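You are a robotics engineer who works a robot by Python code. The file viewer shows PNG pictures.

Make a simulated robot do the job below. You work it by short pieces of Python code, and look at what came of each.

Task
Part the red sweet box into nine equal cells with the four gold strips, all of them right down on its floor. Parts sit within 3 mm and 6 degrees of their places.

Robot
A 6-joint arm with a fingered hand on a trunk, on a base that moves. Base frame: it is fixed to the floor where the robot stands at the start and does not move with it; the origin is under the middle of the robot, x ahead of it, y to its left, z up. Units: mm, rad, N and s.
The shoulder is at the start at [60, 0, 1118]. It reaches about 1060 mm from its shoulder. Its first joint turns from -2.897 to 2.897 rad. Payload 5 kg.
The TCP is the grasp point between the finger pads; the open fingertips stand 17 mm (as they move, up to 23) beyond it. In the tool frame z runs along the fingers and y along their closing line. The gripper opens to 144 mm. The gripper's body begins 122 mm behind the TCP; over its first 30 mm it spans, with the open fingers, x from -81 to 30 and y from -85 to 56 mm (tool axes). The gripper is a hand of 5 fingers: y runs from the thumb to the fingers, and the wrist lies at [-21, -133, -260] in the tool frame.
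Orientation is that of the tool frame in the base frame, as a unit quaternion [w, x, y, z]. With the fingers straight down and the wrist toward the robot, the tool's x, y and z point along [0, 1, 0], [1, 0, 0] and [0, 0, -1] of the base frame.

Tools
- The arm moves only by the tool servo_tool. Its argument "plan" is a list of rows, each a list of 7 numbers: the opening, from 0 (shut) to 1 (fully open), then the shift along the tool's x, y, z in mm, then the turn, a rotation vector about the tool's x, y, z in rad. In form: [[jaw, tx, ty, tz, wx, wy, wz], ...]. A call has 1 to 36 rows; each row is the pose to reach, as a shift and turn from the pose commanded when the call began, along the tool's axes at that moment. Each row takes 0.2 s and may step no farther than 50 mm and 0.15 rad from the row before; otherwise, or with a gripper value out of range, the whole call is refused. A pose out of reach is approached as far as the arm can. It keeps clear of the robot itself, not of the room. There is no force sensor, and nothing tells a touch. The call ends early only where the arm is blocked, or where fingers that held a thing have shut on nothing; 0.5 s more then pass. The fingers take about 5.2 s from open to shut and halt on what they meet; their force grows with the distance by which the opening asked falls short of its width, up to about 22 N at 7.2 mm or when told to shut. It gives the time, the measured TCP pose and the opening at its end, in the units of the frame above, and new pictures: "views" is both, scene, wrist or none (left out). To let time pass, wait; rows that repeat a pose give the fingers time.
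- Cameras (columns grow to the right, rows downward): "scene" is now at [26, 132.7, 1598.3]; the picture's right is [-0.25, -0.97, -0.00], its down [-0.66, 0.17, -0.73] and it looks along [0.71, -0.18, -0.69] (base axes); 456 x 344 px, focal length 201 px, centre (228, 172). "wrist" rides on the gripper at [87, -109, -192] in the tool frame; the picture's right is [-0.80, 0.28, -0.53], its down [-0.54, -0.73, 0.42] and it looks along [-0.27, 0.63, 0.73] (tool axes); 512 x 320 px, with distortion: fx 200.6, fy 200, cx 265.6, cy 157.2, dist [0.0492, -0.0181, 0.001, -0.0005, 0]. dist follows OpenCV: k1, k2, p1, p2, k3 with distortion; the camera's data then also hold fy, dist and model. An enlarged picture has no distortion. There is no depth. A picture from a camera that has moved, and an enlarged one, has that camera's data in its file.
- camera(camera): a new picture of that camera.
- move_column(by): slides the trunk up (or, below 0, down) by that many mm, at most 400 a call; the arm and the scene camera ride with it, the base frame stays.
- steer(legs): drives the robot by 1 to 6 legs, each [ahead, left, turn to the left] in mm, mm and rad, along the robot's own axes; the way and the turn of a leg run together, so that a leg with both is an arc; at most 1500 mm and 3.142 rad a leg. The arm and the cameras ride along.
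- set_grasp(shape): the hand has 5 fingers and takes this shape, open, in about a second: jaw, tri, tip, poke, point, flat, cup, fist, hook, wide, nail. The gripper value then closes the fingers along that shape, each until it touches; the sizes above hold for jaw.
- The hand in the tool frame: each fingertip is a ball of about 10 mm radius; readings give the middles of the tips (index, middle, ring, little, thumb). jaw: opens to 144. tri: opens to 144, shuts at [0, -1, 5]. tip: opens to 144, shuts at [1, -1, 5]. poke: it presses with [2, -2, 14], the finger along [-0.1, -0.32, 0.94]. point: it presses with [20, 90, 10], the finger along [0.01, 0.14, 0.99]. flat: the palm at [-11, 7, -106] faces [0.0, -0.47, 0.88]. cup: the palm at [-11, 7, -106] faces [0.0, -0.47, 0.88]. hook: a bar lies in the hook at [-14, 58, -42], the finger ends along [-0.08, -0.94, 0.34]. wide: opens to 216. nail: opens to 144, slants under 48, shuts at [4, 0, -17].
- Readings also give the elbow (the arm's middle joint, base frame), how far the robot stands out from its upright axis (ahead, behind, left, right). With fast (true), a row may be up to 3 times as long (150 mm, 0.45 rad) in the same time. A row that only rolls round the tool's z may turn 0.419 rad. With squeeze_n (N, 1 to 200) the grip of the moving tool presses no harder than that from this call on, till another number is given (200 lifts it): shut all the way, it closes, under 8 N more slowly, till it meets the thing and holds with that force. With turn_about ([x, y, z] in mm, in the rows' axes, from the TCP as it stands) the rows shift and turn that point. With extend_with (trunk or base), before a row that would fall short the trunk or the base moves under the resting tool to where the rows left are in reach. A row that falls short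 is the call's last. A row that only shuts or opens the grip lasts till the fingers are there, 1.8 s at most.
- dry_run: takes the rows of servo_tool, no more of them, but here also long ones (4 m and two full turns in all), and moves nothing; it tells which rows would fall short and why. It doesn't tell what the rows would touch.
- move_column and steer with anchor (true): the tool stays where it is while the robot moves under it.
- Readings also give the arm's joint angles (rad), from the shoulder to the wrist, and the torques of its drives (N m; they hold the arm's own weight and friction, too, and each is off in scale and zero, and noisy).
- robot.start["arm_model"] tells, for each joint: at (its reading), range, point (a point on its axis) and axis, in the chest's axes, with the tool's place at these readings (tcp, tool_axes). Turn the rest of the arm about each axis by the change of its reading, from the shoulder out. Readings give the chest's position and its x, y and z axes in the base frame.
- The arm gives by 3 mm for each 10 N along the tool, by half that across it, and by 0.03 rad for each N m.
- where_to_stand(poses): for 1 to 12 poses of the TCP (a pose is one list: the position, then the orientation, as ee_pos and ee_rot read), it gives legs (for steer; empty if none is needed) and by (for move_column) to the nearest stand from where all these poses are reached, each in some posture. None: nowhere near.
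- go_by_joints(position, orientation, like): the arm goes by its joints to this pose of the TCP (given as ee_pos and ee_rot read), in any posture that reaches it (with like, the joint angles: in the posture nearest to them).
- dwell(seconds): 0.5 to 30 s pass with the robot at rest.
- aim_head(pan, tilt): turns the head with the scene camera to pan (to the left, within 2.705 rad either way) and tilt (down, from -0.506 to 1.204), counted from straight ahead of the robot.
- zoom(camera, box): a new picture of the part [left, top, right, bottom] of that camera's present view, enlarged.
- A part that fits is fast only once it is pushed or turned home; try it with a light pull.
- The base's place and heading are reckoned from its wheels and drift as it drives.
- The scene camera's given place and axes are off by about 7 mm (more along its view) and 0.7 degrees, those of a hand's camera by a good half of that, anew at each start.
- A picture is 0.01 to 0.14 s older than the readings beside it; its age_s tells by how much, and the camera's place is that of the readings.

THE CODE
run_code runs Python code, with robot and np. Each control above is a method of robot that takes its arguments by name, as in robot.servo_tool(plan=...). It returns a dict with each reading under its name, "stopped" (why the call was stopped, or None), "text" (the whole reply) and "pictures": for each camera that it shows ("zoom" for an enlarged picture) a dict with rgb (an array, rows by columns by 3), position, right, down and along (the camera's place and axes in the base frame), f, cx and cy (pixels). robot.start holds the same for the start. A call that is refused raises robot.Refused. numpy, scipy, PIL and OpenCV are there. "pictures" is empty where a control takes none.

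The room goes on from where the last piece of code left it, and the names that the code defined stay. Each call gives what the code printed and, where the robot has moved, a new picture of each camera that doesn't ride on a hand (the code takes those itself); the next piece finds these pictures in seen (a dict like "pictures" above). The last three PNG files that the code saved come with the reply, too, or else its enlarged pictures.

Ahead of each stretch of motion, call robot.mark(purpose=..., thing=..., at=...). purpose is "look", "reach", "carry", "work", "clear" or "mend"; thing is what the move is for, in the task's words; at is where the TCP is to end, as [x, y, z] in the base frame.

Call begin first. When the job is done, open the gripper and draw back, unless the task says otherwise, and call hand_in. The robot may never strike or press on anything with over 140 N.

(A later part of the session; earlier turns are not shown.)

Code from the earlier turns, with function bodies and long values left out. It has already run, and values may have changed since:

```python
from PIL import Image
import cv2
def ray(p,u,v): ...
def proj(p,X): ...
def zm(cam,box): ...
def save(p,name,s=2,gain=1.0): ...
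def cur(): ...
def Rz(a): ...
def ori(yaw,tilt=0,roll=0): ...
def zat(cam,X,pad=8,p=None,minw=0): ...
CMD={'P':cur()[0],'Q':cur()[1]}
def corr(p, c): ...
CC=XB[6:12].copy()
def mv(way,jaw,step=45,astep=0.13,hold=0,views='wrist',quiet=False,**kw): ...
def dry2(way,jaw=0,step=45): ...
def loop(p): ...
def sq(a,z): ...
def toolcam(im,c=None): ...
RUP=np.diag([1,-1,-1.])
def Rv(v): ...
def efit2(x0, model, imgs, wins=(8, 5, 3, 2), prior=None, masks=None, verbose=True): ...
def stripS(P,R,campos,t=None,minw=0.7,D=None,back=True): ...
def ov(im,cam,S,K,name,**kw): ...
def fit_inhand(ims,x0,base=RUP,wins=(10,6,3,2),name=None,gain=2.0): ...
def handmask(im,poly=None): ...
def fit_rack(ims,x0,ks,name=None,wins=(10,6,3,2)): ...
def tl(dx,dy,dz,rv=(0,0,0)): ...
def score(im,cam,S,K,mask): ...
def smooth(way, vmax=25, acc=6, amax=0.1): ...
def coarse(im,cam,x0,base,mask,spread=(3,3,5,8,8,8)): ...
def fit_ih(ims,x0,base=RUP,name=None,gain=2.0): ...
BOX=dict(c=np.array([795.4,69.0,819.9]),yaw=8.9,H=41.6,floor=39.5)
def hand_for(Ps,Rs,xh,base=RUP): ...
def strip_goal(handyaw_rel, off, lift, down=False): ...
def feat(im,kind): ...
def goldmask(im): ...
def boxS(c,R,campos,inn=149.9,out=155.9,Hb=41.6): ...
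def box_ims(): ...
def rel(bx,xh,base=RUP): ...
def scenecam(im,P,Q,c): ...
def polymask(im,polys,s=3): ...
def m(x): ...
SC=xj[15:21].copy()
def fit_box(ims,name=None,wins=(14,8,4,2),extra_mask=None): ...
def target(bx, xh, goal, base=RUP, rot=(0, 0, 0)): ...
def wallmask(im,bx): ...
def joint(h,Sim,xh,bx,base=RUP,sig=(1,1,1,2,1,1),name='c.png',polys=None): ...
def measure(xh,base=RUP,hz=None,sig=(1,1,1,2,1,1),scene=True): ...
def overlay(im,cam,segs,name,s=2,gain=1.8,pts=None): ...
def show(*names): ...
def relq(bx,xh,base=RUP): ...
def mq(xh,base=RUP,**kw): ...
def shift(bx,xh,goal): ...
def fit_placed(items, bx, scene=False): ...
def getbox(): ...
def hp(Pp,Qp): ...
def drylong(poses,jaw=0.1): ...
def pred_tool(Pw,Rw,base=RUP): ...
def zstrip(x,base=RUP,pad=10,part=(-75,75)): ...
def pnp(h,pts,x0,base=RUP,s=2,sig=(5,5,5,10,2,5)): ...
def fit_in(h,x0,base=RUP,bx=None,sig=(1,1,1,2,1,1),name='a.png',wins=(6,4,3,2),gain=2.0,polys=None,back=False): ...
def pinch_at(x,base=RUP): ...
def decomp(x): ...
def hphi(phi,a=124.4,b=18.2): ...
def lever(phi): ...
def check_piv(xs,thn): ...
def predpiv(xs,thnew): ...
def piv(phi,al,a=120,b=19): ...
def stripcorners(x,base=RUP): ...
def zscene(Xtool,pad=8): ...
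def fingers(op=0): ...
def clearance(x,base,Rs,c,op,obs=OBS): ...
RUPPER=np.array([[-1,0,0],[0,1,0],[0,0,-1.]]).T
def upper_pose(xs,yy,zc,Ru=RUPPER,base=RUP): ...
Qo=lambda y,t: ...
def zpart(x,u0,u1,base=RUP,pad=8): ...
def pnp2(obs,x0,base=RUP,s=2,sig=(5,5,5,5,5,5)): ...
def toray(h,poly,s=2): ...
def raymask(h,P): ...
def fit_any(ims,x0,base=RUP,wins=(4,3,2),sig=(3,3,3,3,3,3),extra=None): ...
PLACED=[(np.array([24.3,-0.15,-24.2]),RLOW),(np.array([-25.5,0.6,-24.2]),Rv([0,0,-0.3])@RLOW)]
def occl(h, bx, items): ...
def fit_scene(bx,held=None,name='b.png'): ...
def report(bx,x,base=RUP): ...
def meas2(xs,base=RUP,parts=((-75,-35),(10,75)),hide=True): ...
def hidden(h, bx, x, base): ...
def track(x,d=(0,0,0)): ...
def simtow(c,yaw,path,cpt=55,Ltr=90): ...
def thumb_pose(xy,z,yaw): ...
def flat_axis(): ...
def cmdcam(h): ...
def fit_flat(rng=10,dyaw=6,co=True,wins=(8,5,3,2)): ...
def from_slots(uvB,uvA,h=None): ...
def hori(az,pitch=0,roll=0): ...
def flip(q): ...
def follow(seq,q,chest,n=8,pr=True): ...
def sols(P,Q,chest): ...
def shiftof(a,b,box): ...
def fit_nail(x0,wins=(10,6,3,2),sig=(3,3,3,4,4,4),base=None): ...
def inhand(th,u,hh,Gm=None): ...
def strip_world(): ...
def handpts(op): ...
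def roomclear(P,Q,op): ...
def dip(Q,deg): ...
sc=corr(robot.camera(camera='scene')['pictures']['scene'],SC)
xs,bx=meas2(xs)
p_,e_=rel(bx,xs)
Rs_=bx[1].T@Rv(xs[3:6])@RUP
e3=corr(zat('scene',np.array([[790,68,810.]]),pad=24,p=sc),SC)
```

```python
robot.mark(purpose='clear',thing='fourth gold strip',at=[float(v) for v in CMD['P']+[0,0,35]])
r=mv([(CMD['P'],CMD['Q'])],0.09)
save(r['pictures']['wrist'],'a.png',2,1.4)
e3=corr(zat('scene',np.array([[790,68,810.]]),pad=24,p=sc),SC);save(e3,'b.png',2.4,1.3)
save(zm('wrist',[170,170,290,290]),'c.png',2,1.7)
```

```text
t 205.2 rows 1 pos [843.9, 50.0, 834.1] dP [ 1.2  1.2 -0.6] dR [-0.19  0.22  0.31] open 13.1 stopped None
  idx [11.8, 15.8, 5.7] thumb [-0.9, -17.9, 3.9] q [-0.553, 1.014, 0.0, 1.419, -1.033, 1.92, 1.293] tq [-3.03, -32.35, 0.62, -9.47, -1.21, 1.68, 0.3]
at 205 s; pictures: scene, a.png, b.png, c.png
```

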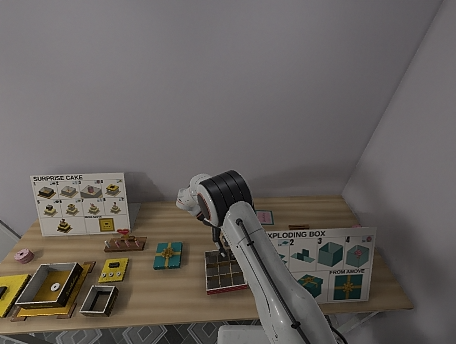

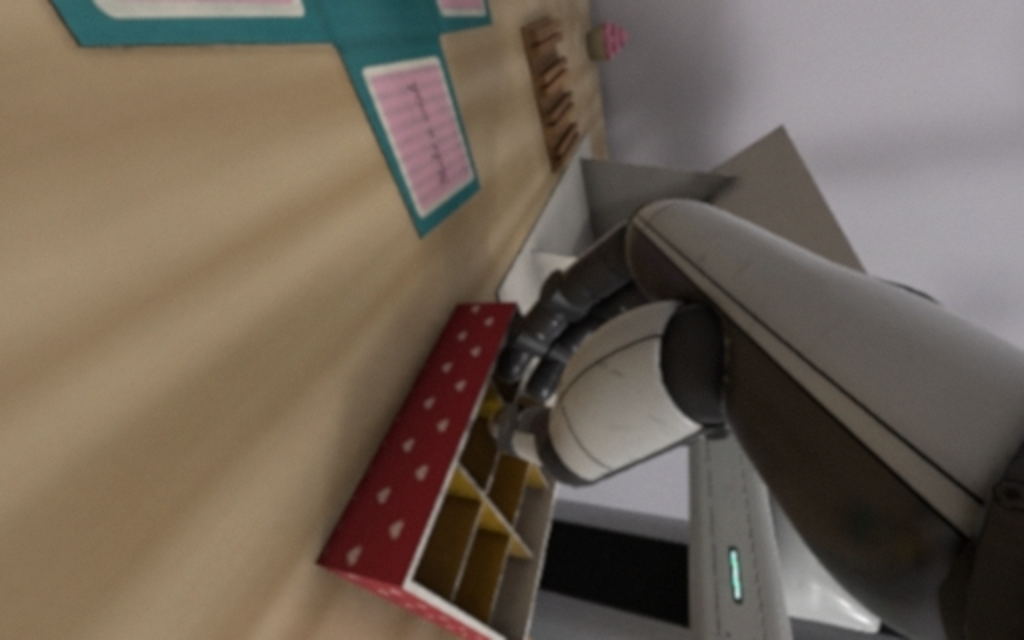

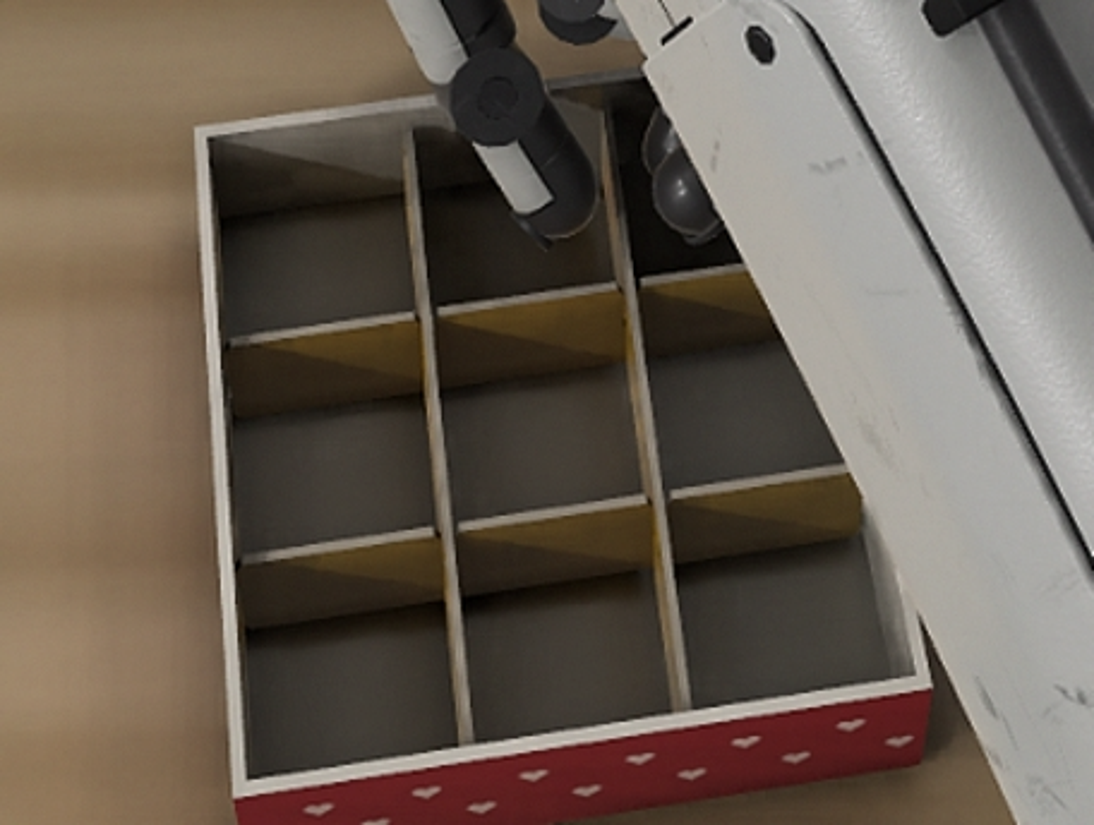

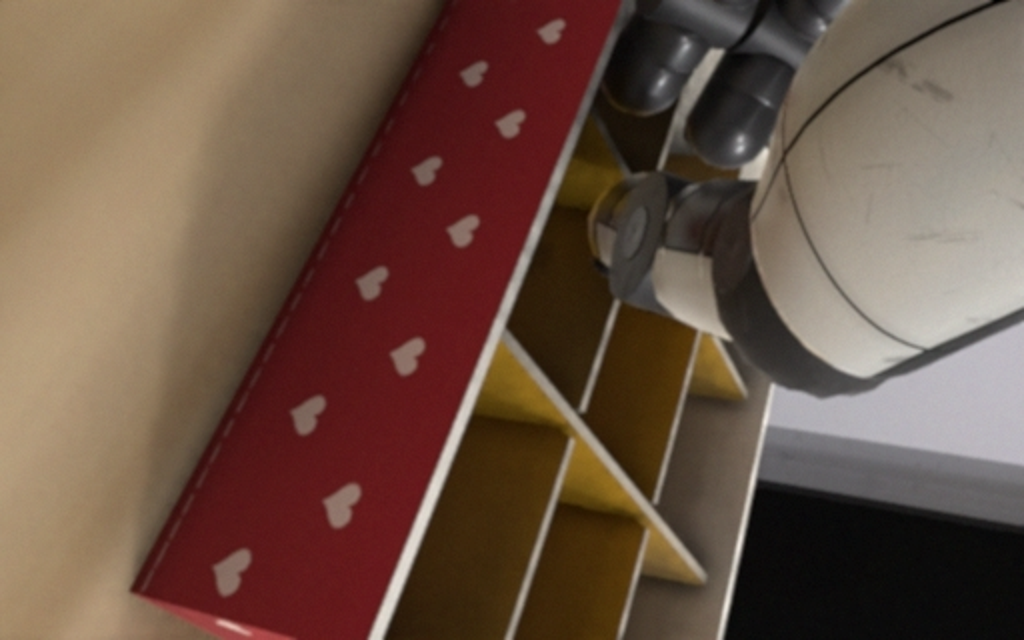

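```python
P0=CMD['P'].copy();robot.mark(purpose='clear',thing='red sweet box',at=[float(v) for v in P0+[0,0,60]])
r=mv([(P0+[0,0,8],CMD['Q']),(P0+[0,0,28],CMD['Q']),(P0+[0,0,60],CMD['Q'])],0.09)
P,Q=cur();bx=(bx[0]-CMD['Q'].T@[0,0,59],bx[1])
if len(PLACED)==3: PLACED.append((np.array([0,-24.8,-24.2]),RUPPER))
bx=fit_scene(bx);bx=fit_scene(bx)
pw=toolcam(robot.camera(camera='wrist')['pictures']['wrist'])
W=zat('wrist',np.vstack([sq(78,0)])@bx[1].T+bx[0],pad=4,p=pw);save(W,'a.png',2.4,1.8)
ims=[zat('wrist',np.array([[a,b,c] for a in (-75,75) for b in (yy-5,yy+5) for c in (-20,0)])@bx[1].T+bx[0],pad=4,p=pw) for yy in (25,-25)]
save(ims[0],'b.png',2.2,1.9);save(ims[1],'c.png',2.2,1.9)
```

```text
t 206.3 rows 3 pos [844.0, 48.6, 893.4] dP [ 1.3 -0.2 -1.3] dR [ 0.03 -0.28  0.13] open 13.6 stopped None
  idx [11.8, 15.8, 5.7] thumb [-0.9, -17.9, 3.9] q [-0.552, 0.89, 0.0, 1.468, -1.08, 2.009, 1.22] tq [-2.4, -31.75, 1.55, -10.09, -1.19, 1.41, 0.22]
n 4921 med 0.238 inl 0.92
scene [ 0.67 -0.58 -0.06 -0.34  0.48  0.16  3.16 -0.58  0.08  0.7   0.16 -1.55
  0.    0.46  0.13] [0, 1]
n 4969 med 0.24 inl 0.91
scene [ 0.    0.    0.01  0.    0.    0.    3.16 -0.62 -0.    0.82  0.16 -1.55
  0.03  0.44  0.14] [0, 1]
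at 206 s; pictures: scene, a.png, b.png, c.png
```

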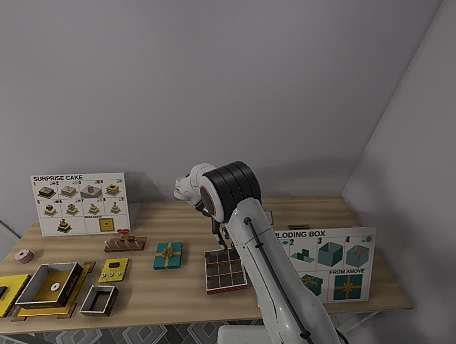

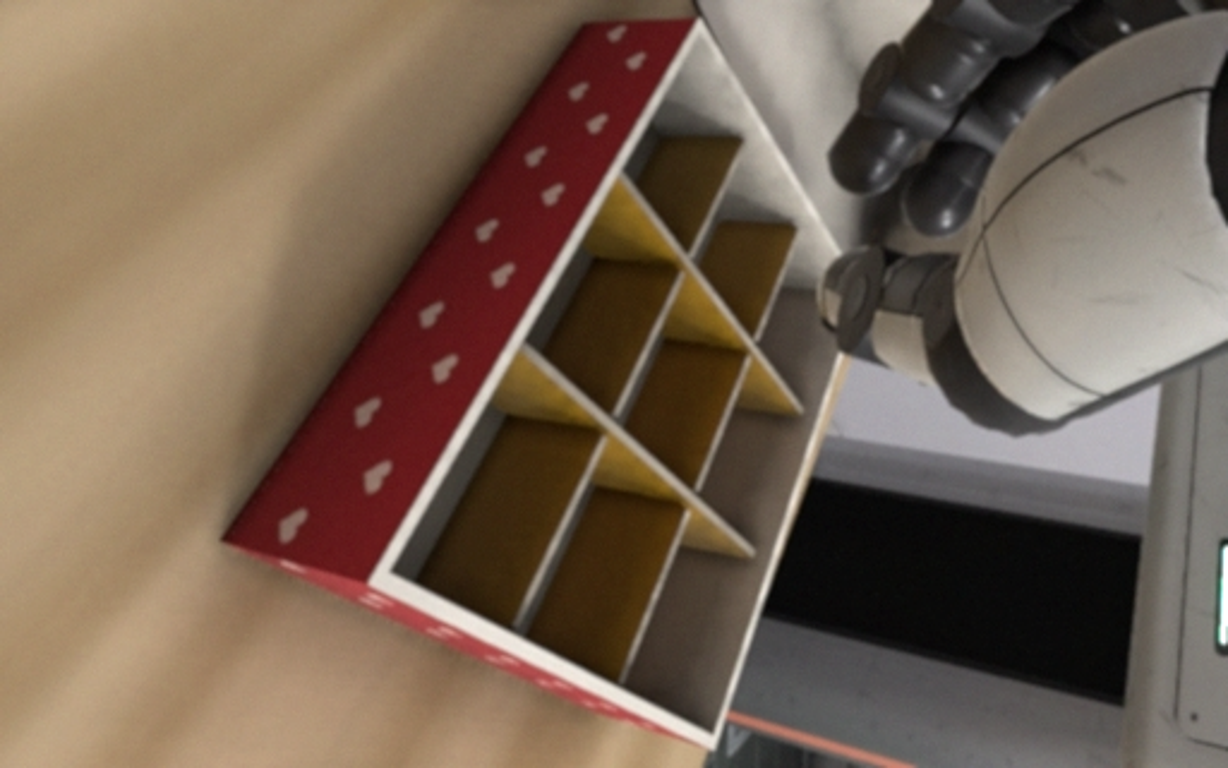

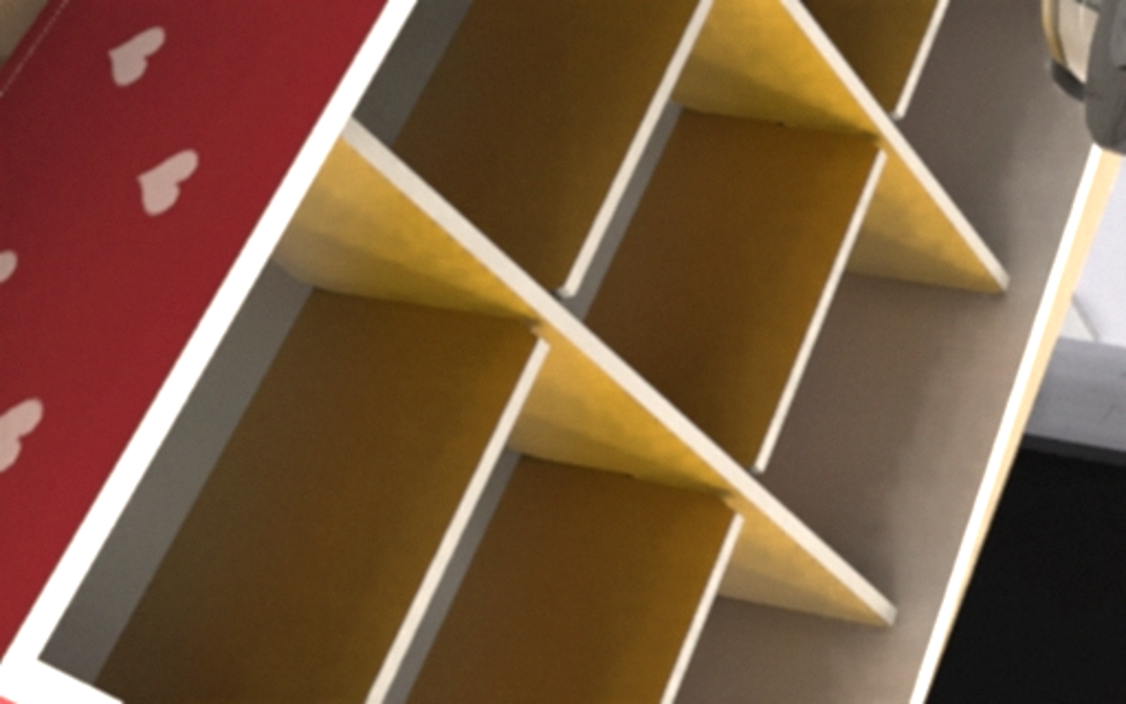

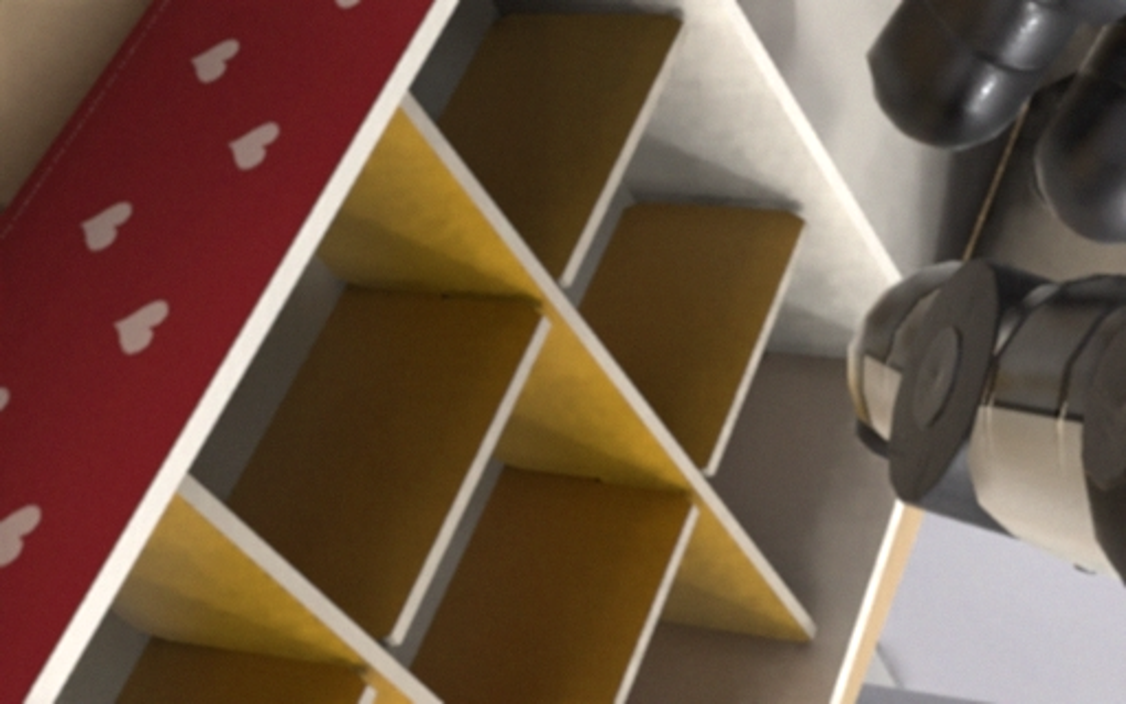

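```python
def drawgrid(im,cam,c,R,name,s=2.4,gain=1.8):
    a=np.clip(im['rgb'].astype(float)*gain,0,255).astype(np.uint8);a=cv2.resize(a,None,fx=s,fy=s,interpolation=cv2.INTER_CUBIC)
    def ln(A,B,col):
        uv=proj(cam,np.array([A,B],float)@R.T+c)*s-0.5;cv2.line(a,tuple(np.round(uv[0]*16).astype(int).tolist()),tuple(np.round(uv[1]*16).astype(int).tolist()),col,1,cv2.LINE_AA,4)
    for v in (-25,25):
        ln([v,-72,-6],[v,72,-6],(0,0,255));ln([-72,v,-6],[72,v,-6],(0,0,255))
        sg=np.sign((R.T@(cam['position']-c))[0]);ln([v+sg*1.15,-72,-42],[v+sg*1.15,72,-42],(0,255,255))
    for A,B in loop(sq(76.6,0)): ln(A,B,(255,0,255))
    Image.fromarray(a).save(name)
drawgrid(W,toolcam(W),*bx,'a.png')
def boxcam(im):
    c=dict(toolcam(im));c['position']=bx[1].T@(c['position']-bx[0])
    for k in ('right','down','along'): c[k]=bx[1].T@np.array(c[k])
    return c
for im,uv in ((ims[0],(892,611)),(ims[0],(1004,280)),(ims[1],(811,631))):
    o,d=ray(boxcam(im),uv[0]/2.2,uv[1]/2.2);print('upper strip near-end top',(o+d*(-72-o[0])/d[0]).round(1))
drawgrid(ims[1],toolcam(ims[1]),*bx,'b.png',2.2)
```

```text
upper strip near-end top [-72.   25.3  -6. ]
upper strip near-end top [-72.  -23.6  -6.3]
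upper strip near-end top [-72.  -23.4  -6.2]
at 206 s; pictures: a.png, b.png
```

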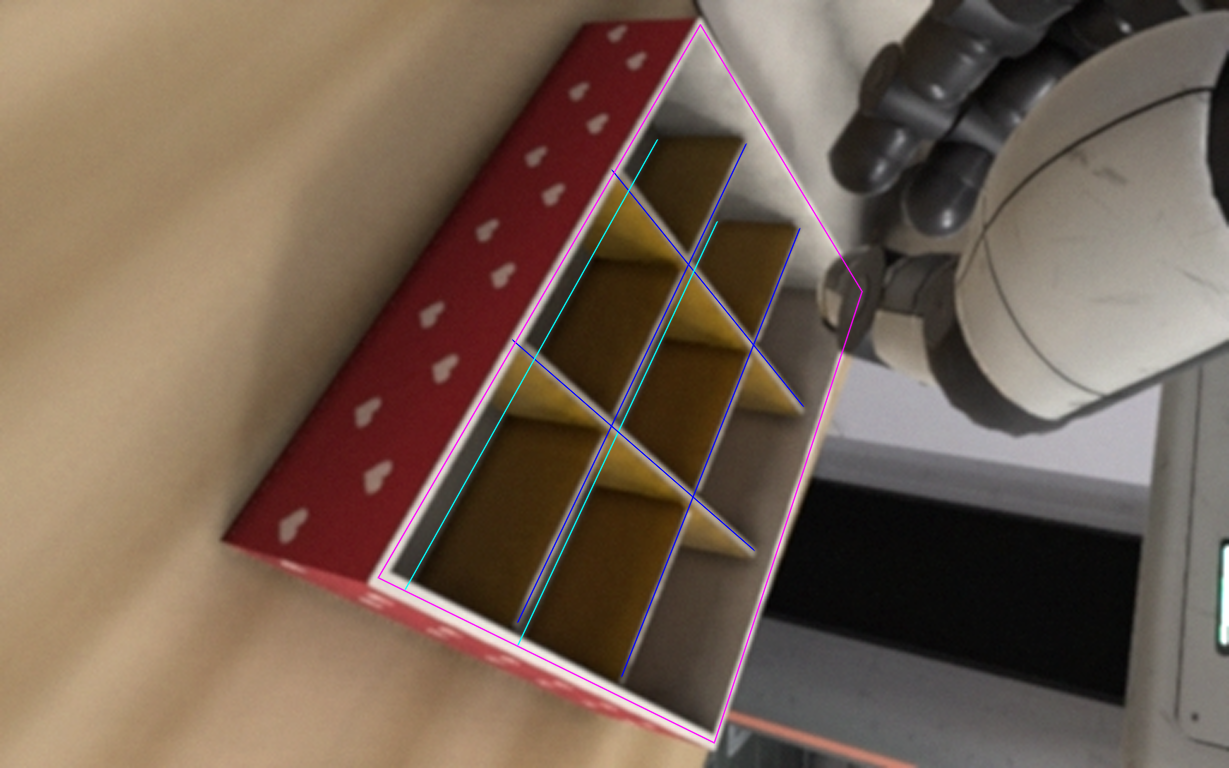

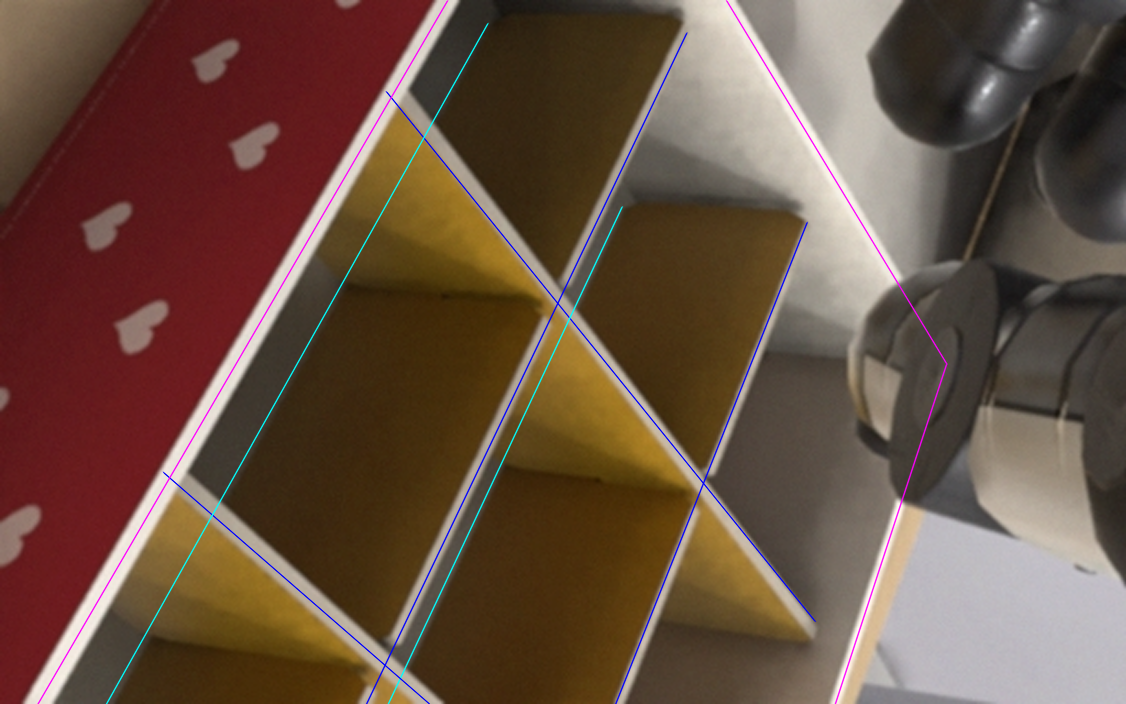

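```python
Pe=np.array([760,300,1000.]);Qe=ori(-45,-20)
robot.mark(purpose='clear',thing='red sweet box',at=[float(v) for v in Pe])
way=[(CMD['P']+[-8,30,45],CMD['Q']),(Pe,Qe)]
follow([(CMD['P'],CMD['Q'])]+way,np.array(r['joint angles']),np.array(r['chest position']))
sm=smooth(way,vmax=25,acc=8,amax=0.1)
if dry2(sm,1.0):
    r=mv(sm,1.0,views='none')
sc=corr(robot.camera(camera='scene')['pictures']['scene'],SC);e3=corr(zat('scene',np.array([[790,68,810.]]),pad=28,p=sc),SC);save(e3,'b.png',2.4,1.3);save(sc,'a.png',2.5,1.2)
```

```text
[843.  49. 895.] [-0.55  0.89  0.    1.47 -1.08  2.02  1.22] err 0.0 min q6 2.02 wrist [ 963.  215. 1104.] elbow [ 693.   49. 1367.]
[835.  79. 940.] [-0.6   0.83  0.    1.44 -1.13  2.16  1.13] err 0.0 min q6 2.03 wrist [ 955.  245. 1149.] elbow [ 676.   54. 1384.]
[ 760.  300. 1000.] [-1.11  0.65  0.    1.46 -1.12  1.9   1.31] err 0.0 min q6 1.9 wrist [ 715.  443. 1252.] elbow [ 548.  112. 1432.]
14 every row is in reach
t 209.7 rows 14 pos [757.9, 300.9, 997.6] dP [-2.1  0.9 -2.4] dR [-0.19  0.01  0.07] open 138.3 stopped None
  idx [12.7, 81.3, 4.2] thumb [-0.4, -82.8, 3.1] q [-1.107, 0.656, 0.0, 1.466, -1.115, 1.895, 1.314] tq [-2.81, -30.63, 1.38, -12.62, -1.66, 0.57, 0.18]
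at 210 s; pictures: scene, b.png, a.png
```

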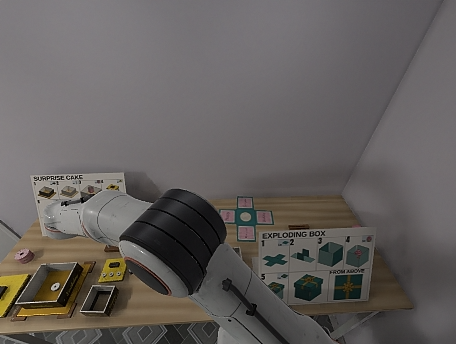

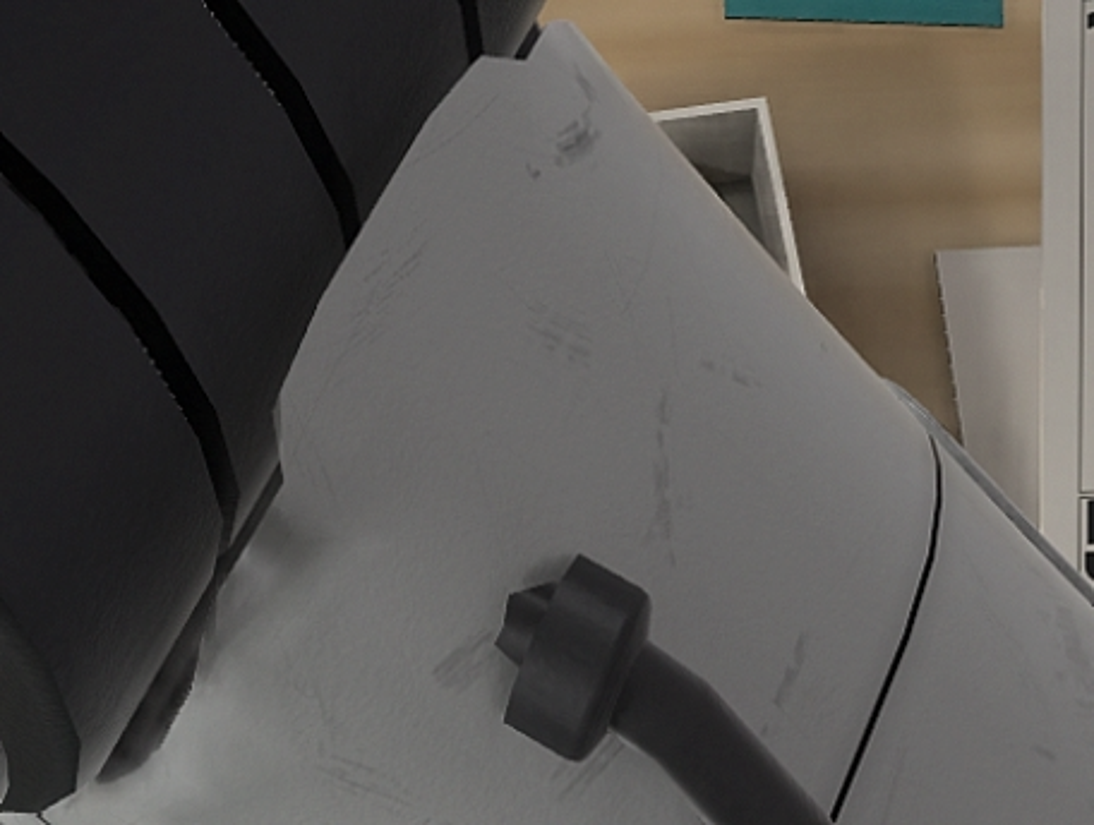

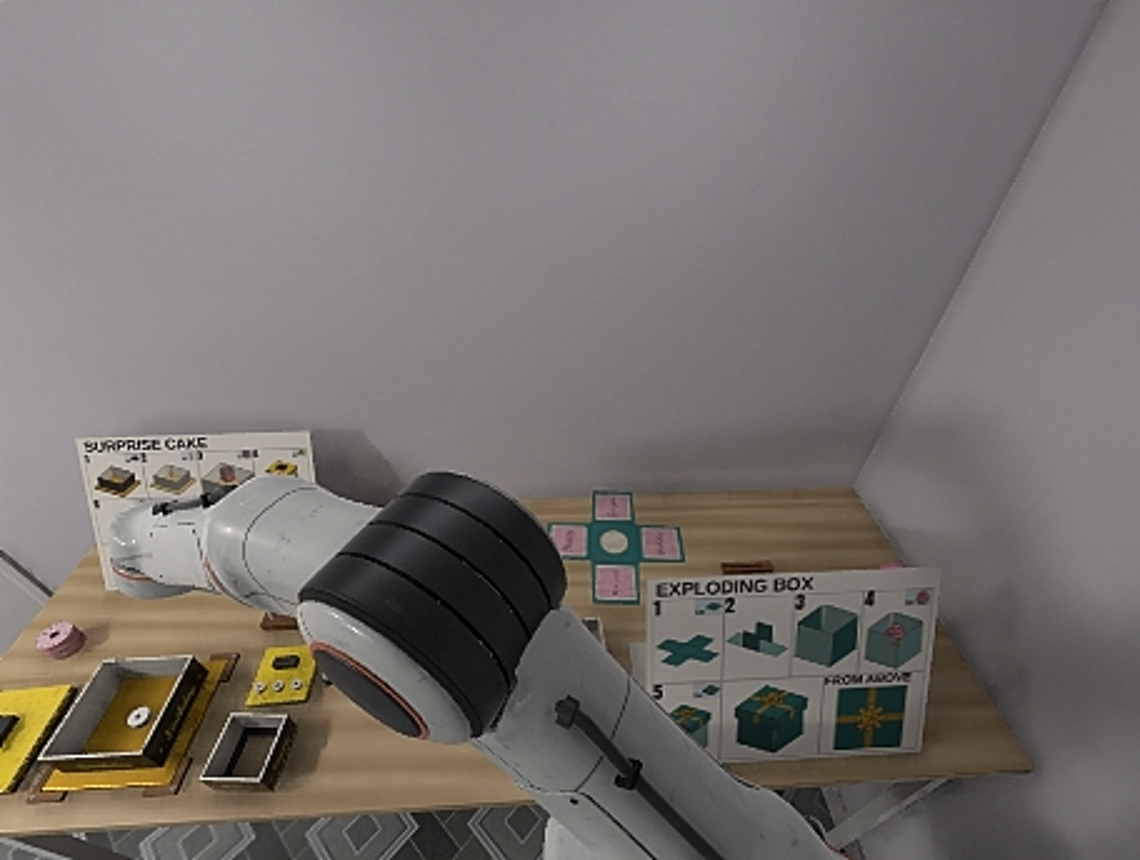

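```python
pw=corr(robot.camera(camera='wrist')['pictures']['wrist'],CC);save(pw,'a.png',2,1.3)
save(zat('wrist',np.vstack([sq(80,0),sq(80,-44)])@Rz(BOX['yaw']).T+BOX['c'],pad=8,p=pw),'b.png',2,1.6)
```

```text
at 210 s; pictures: a.png, b.png
```

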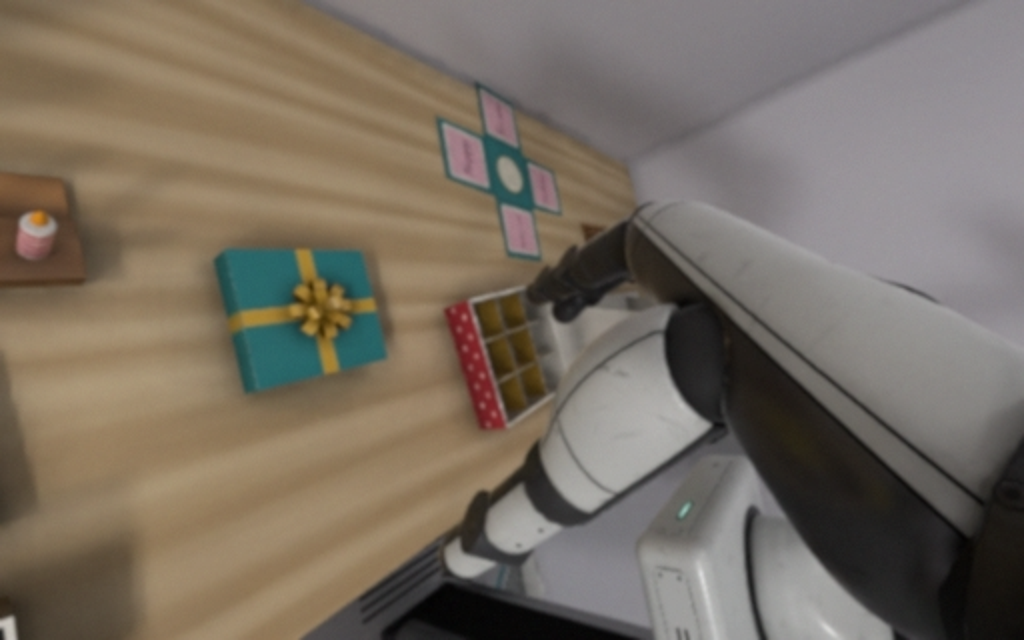

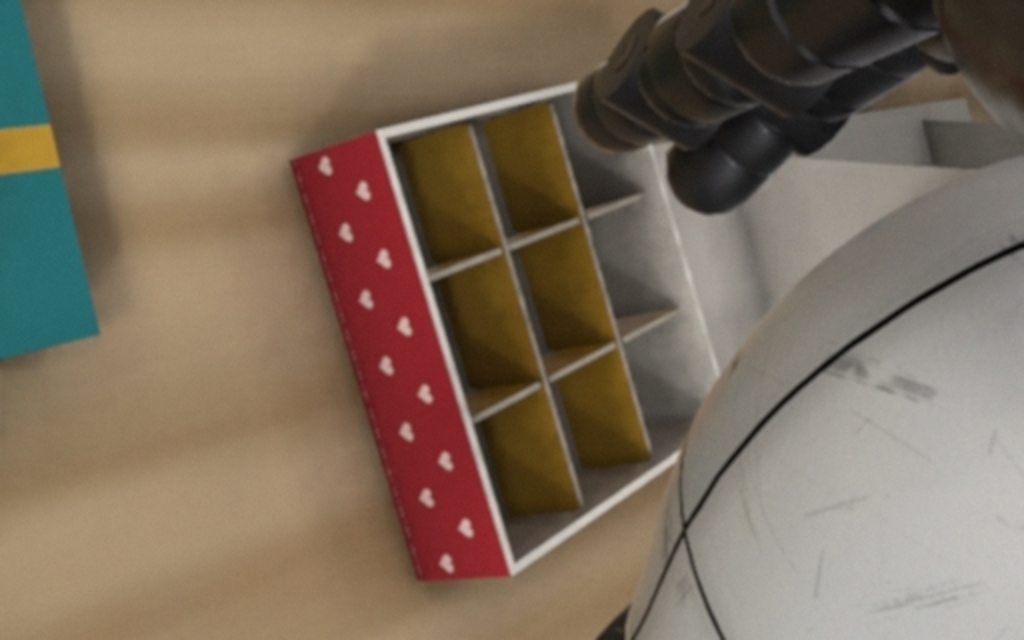

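Request:
hand_in()

```text
Handed in.
```

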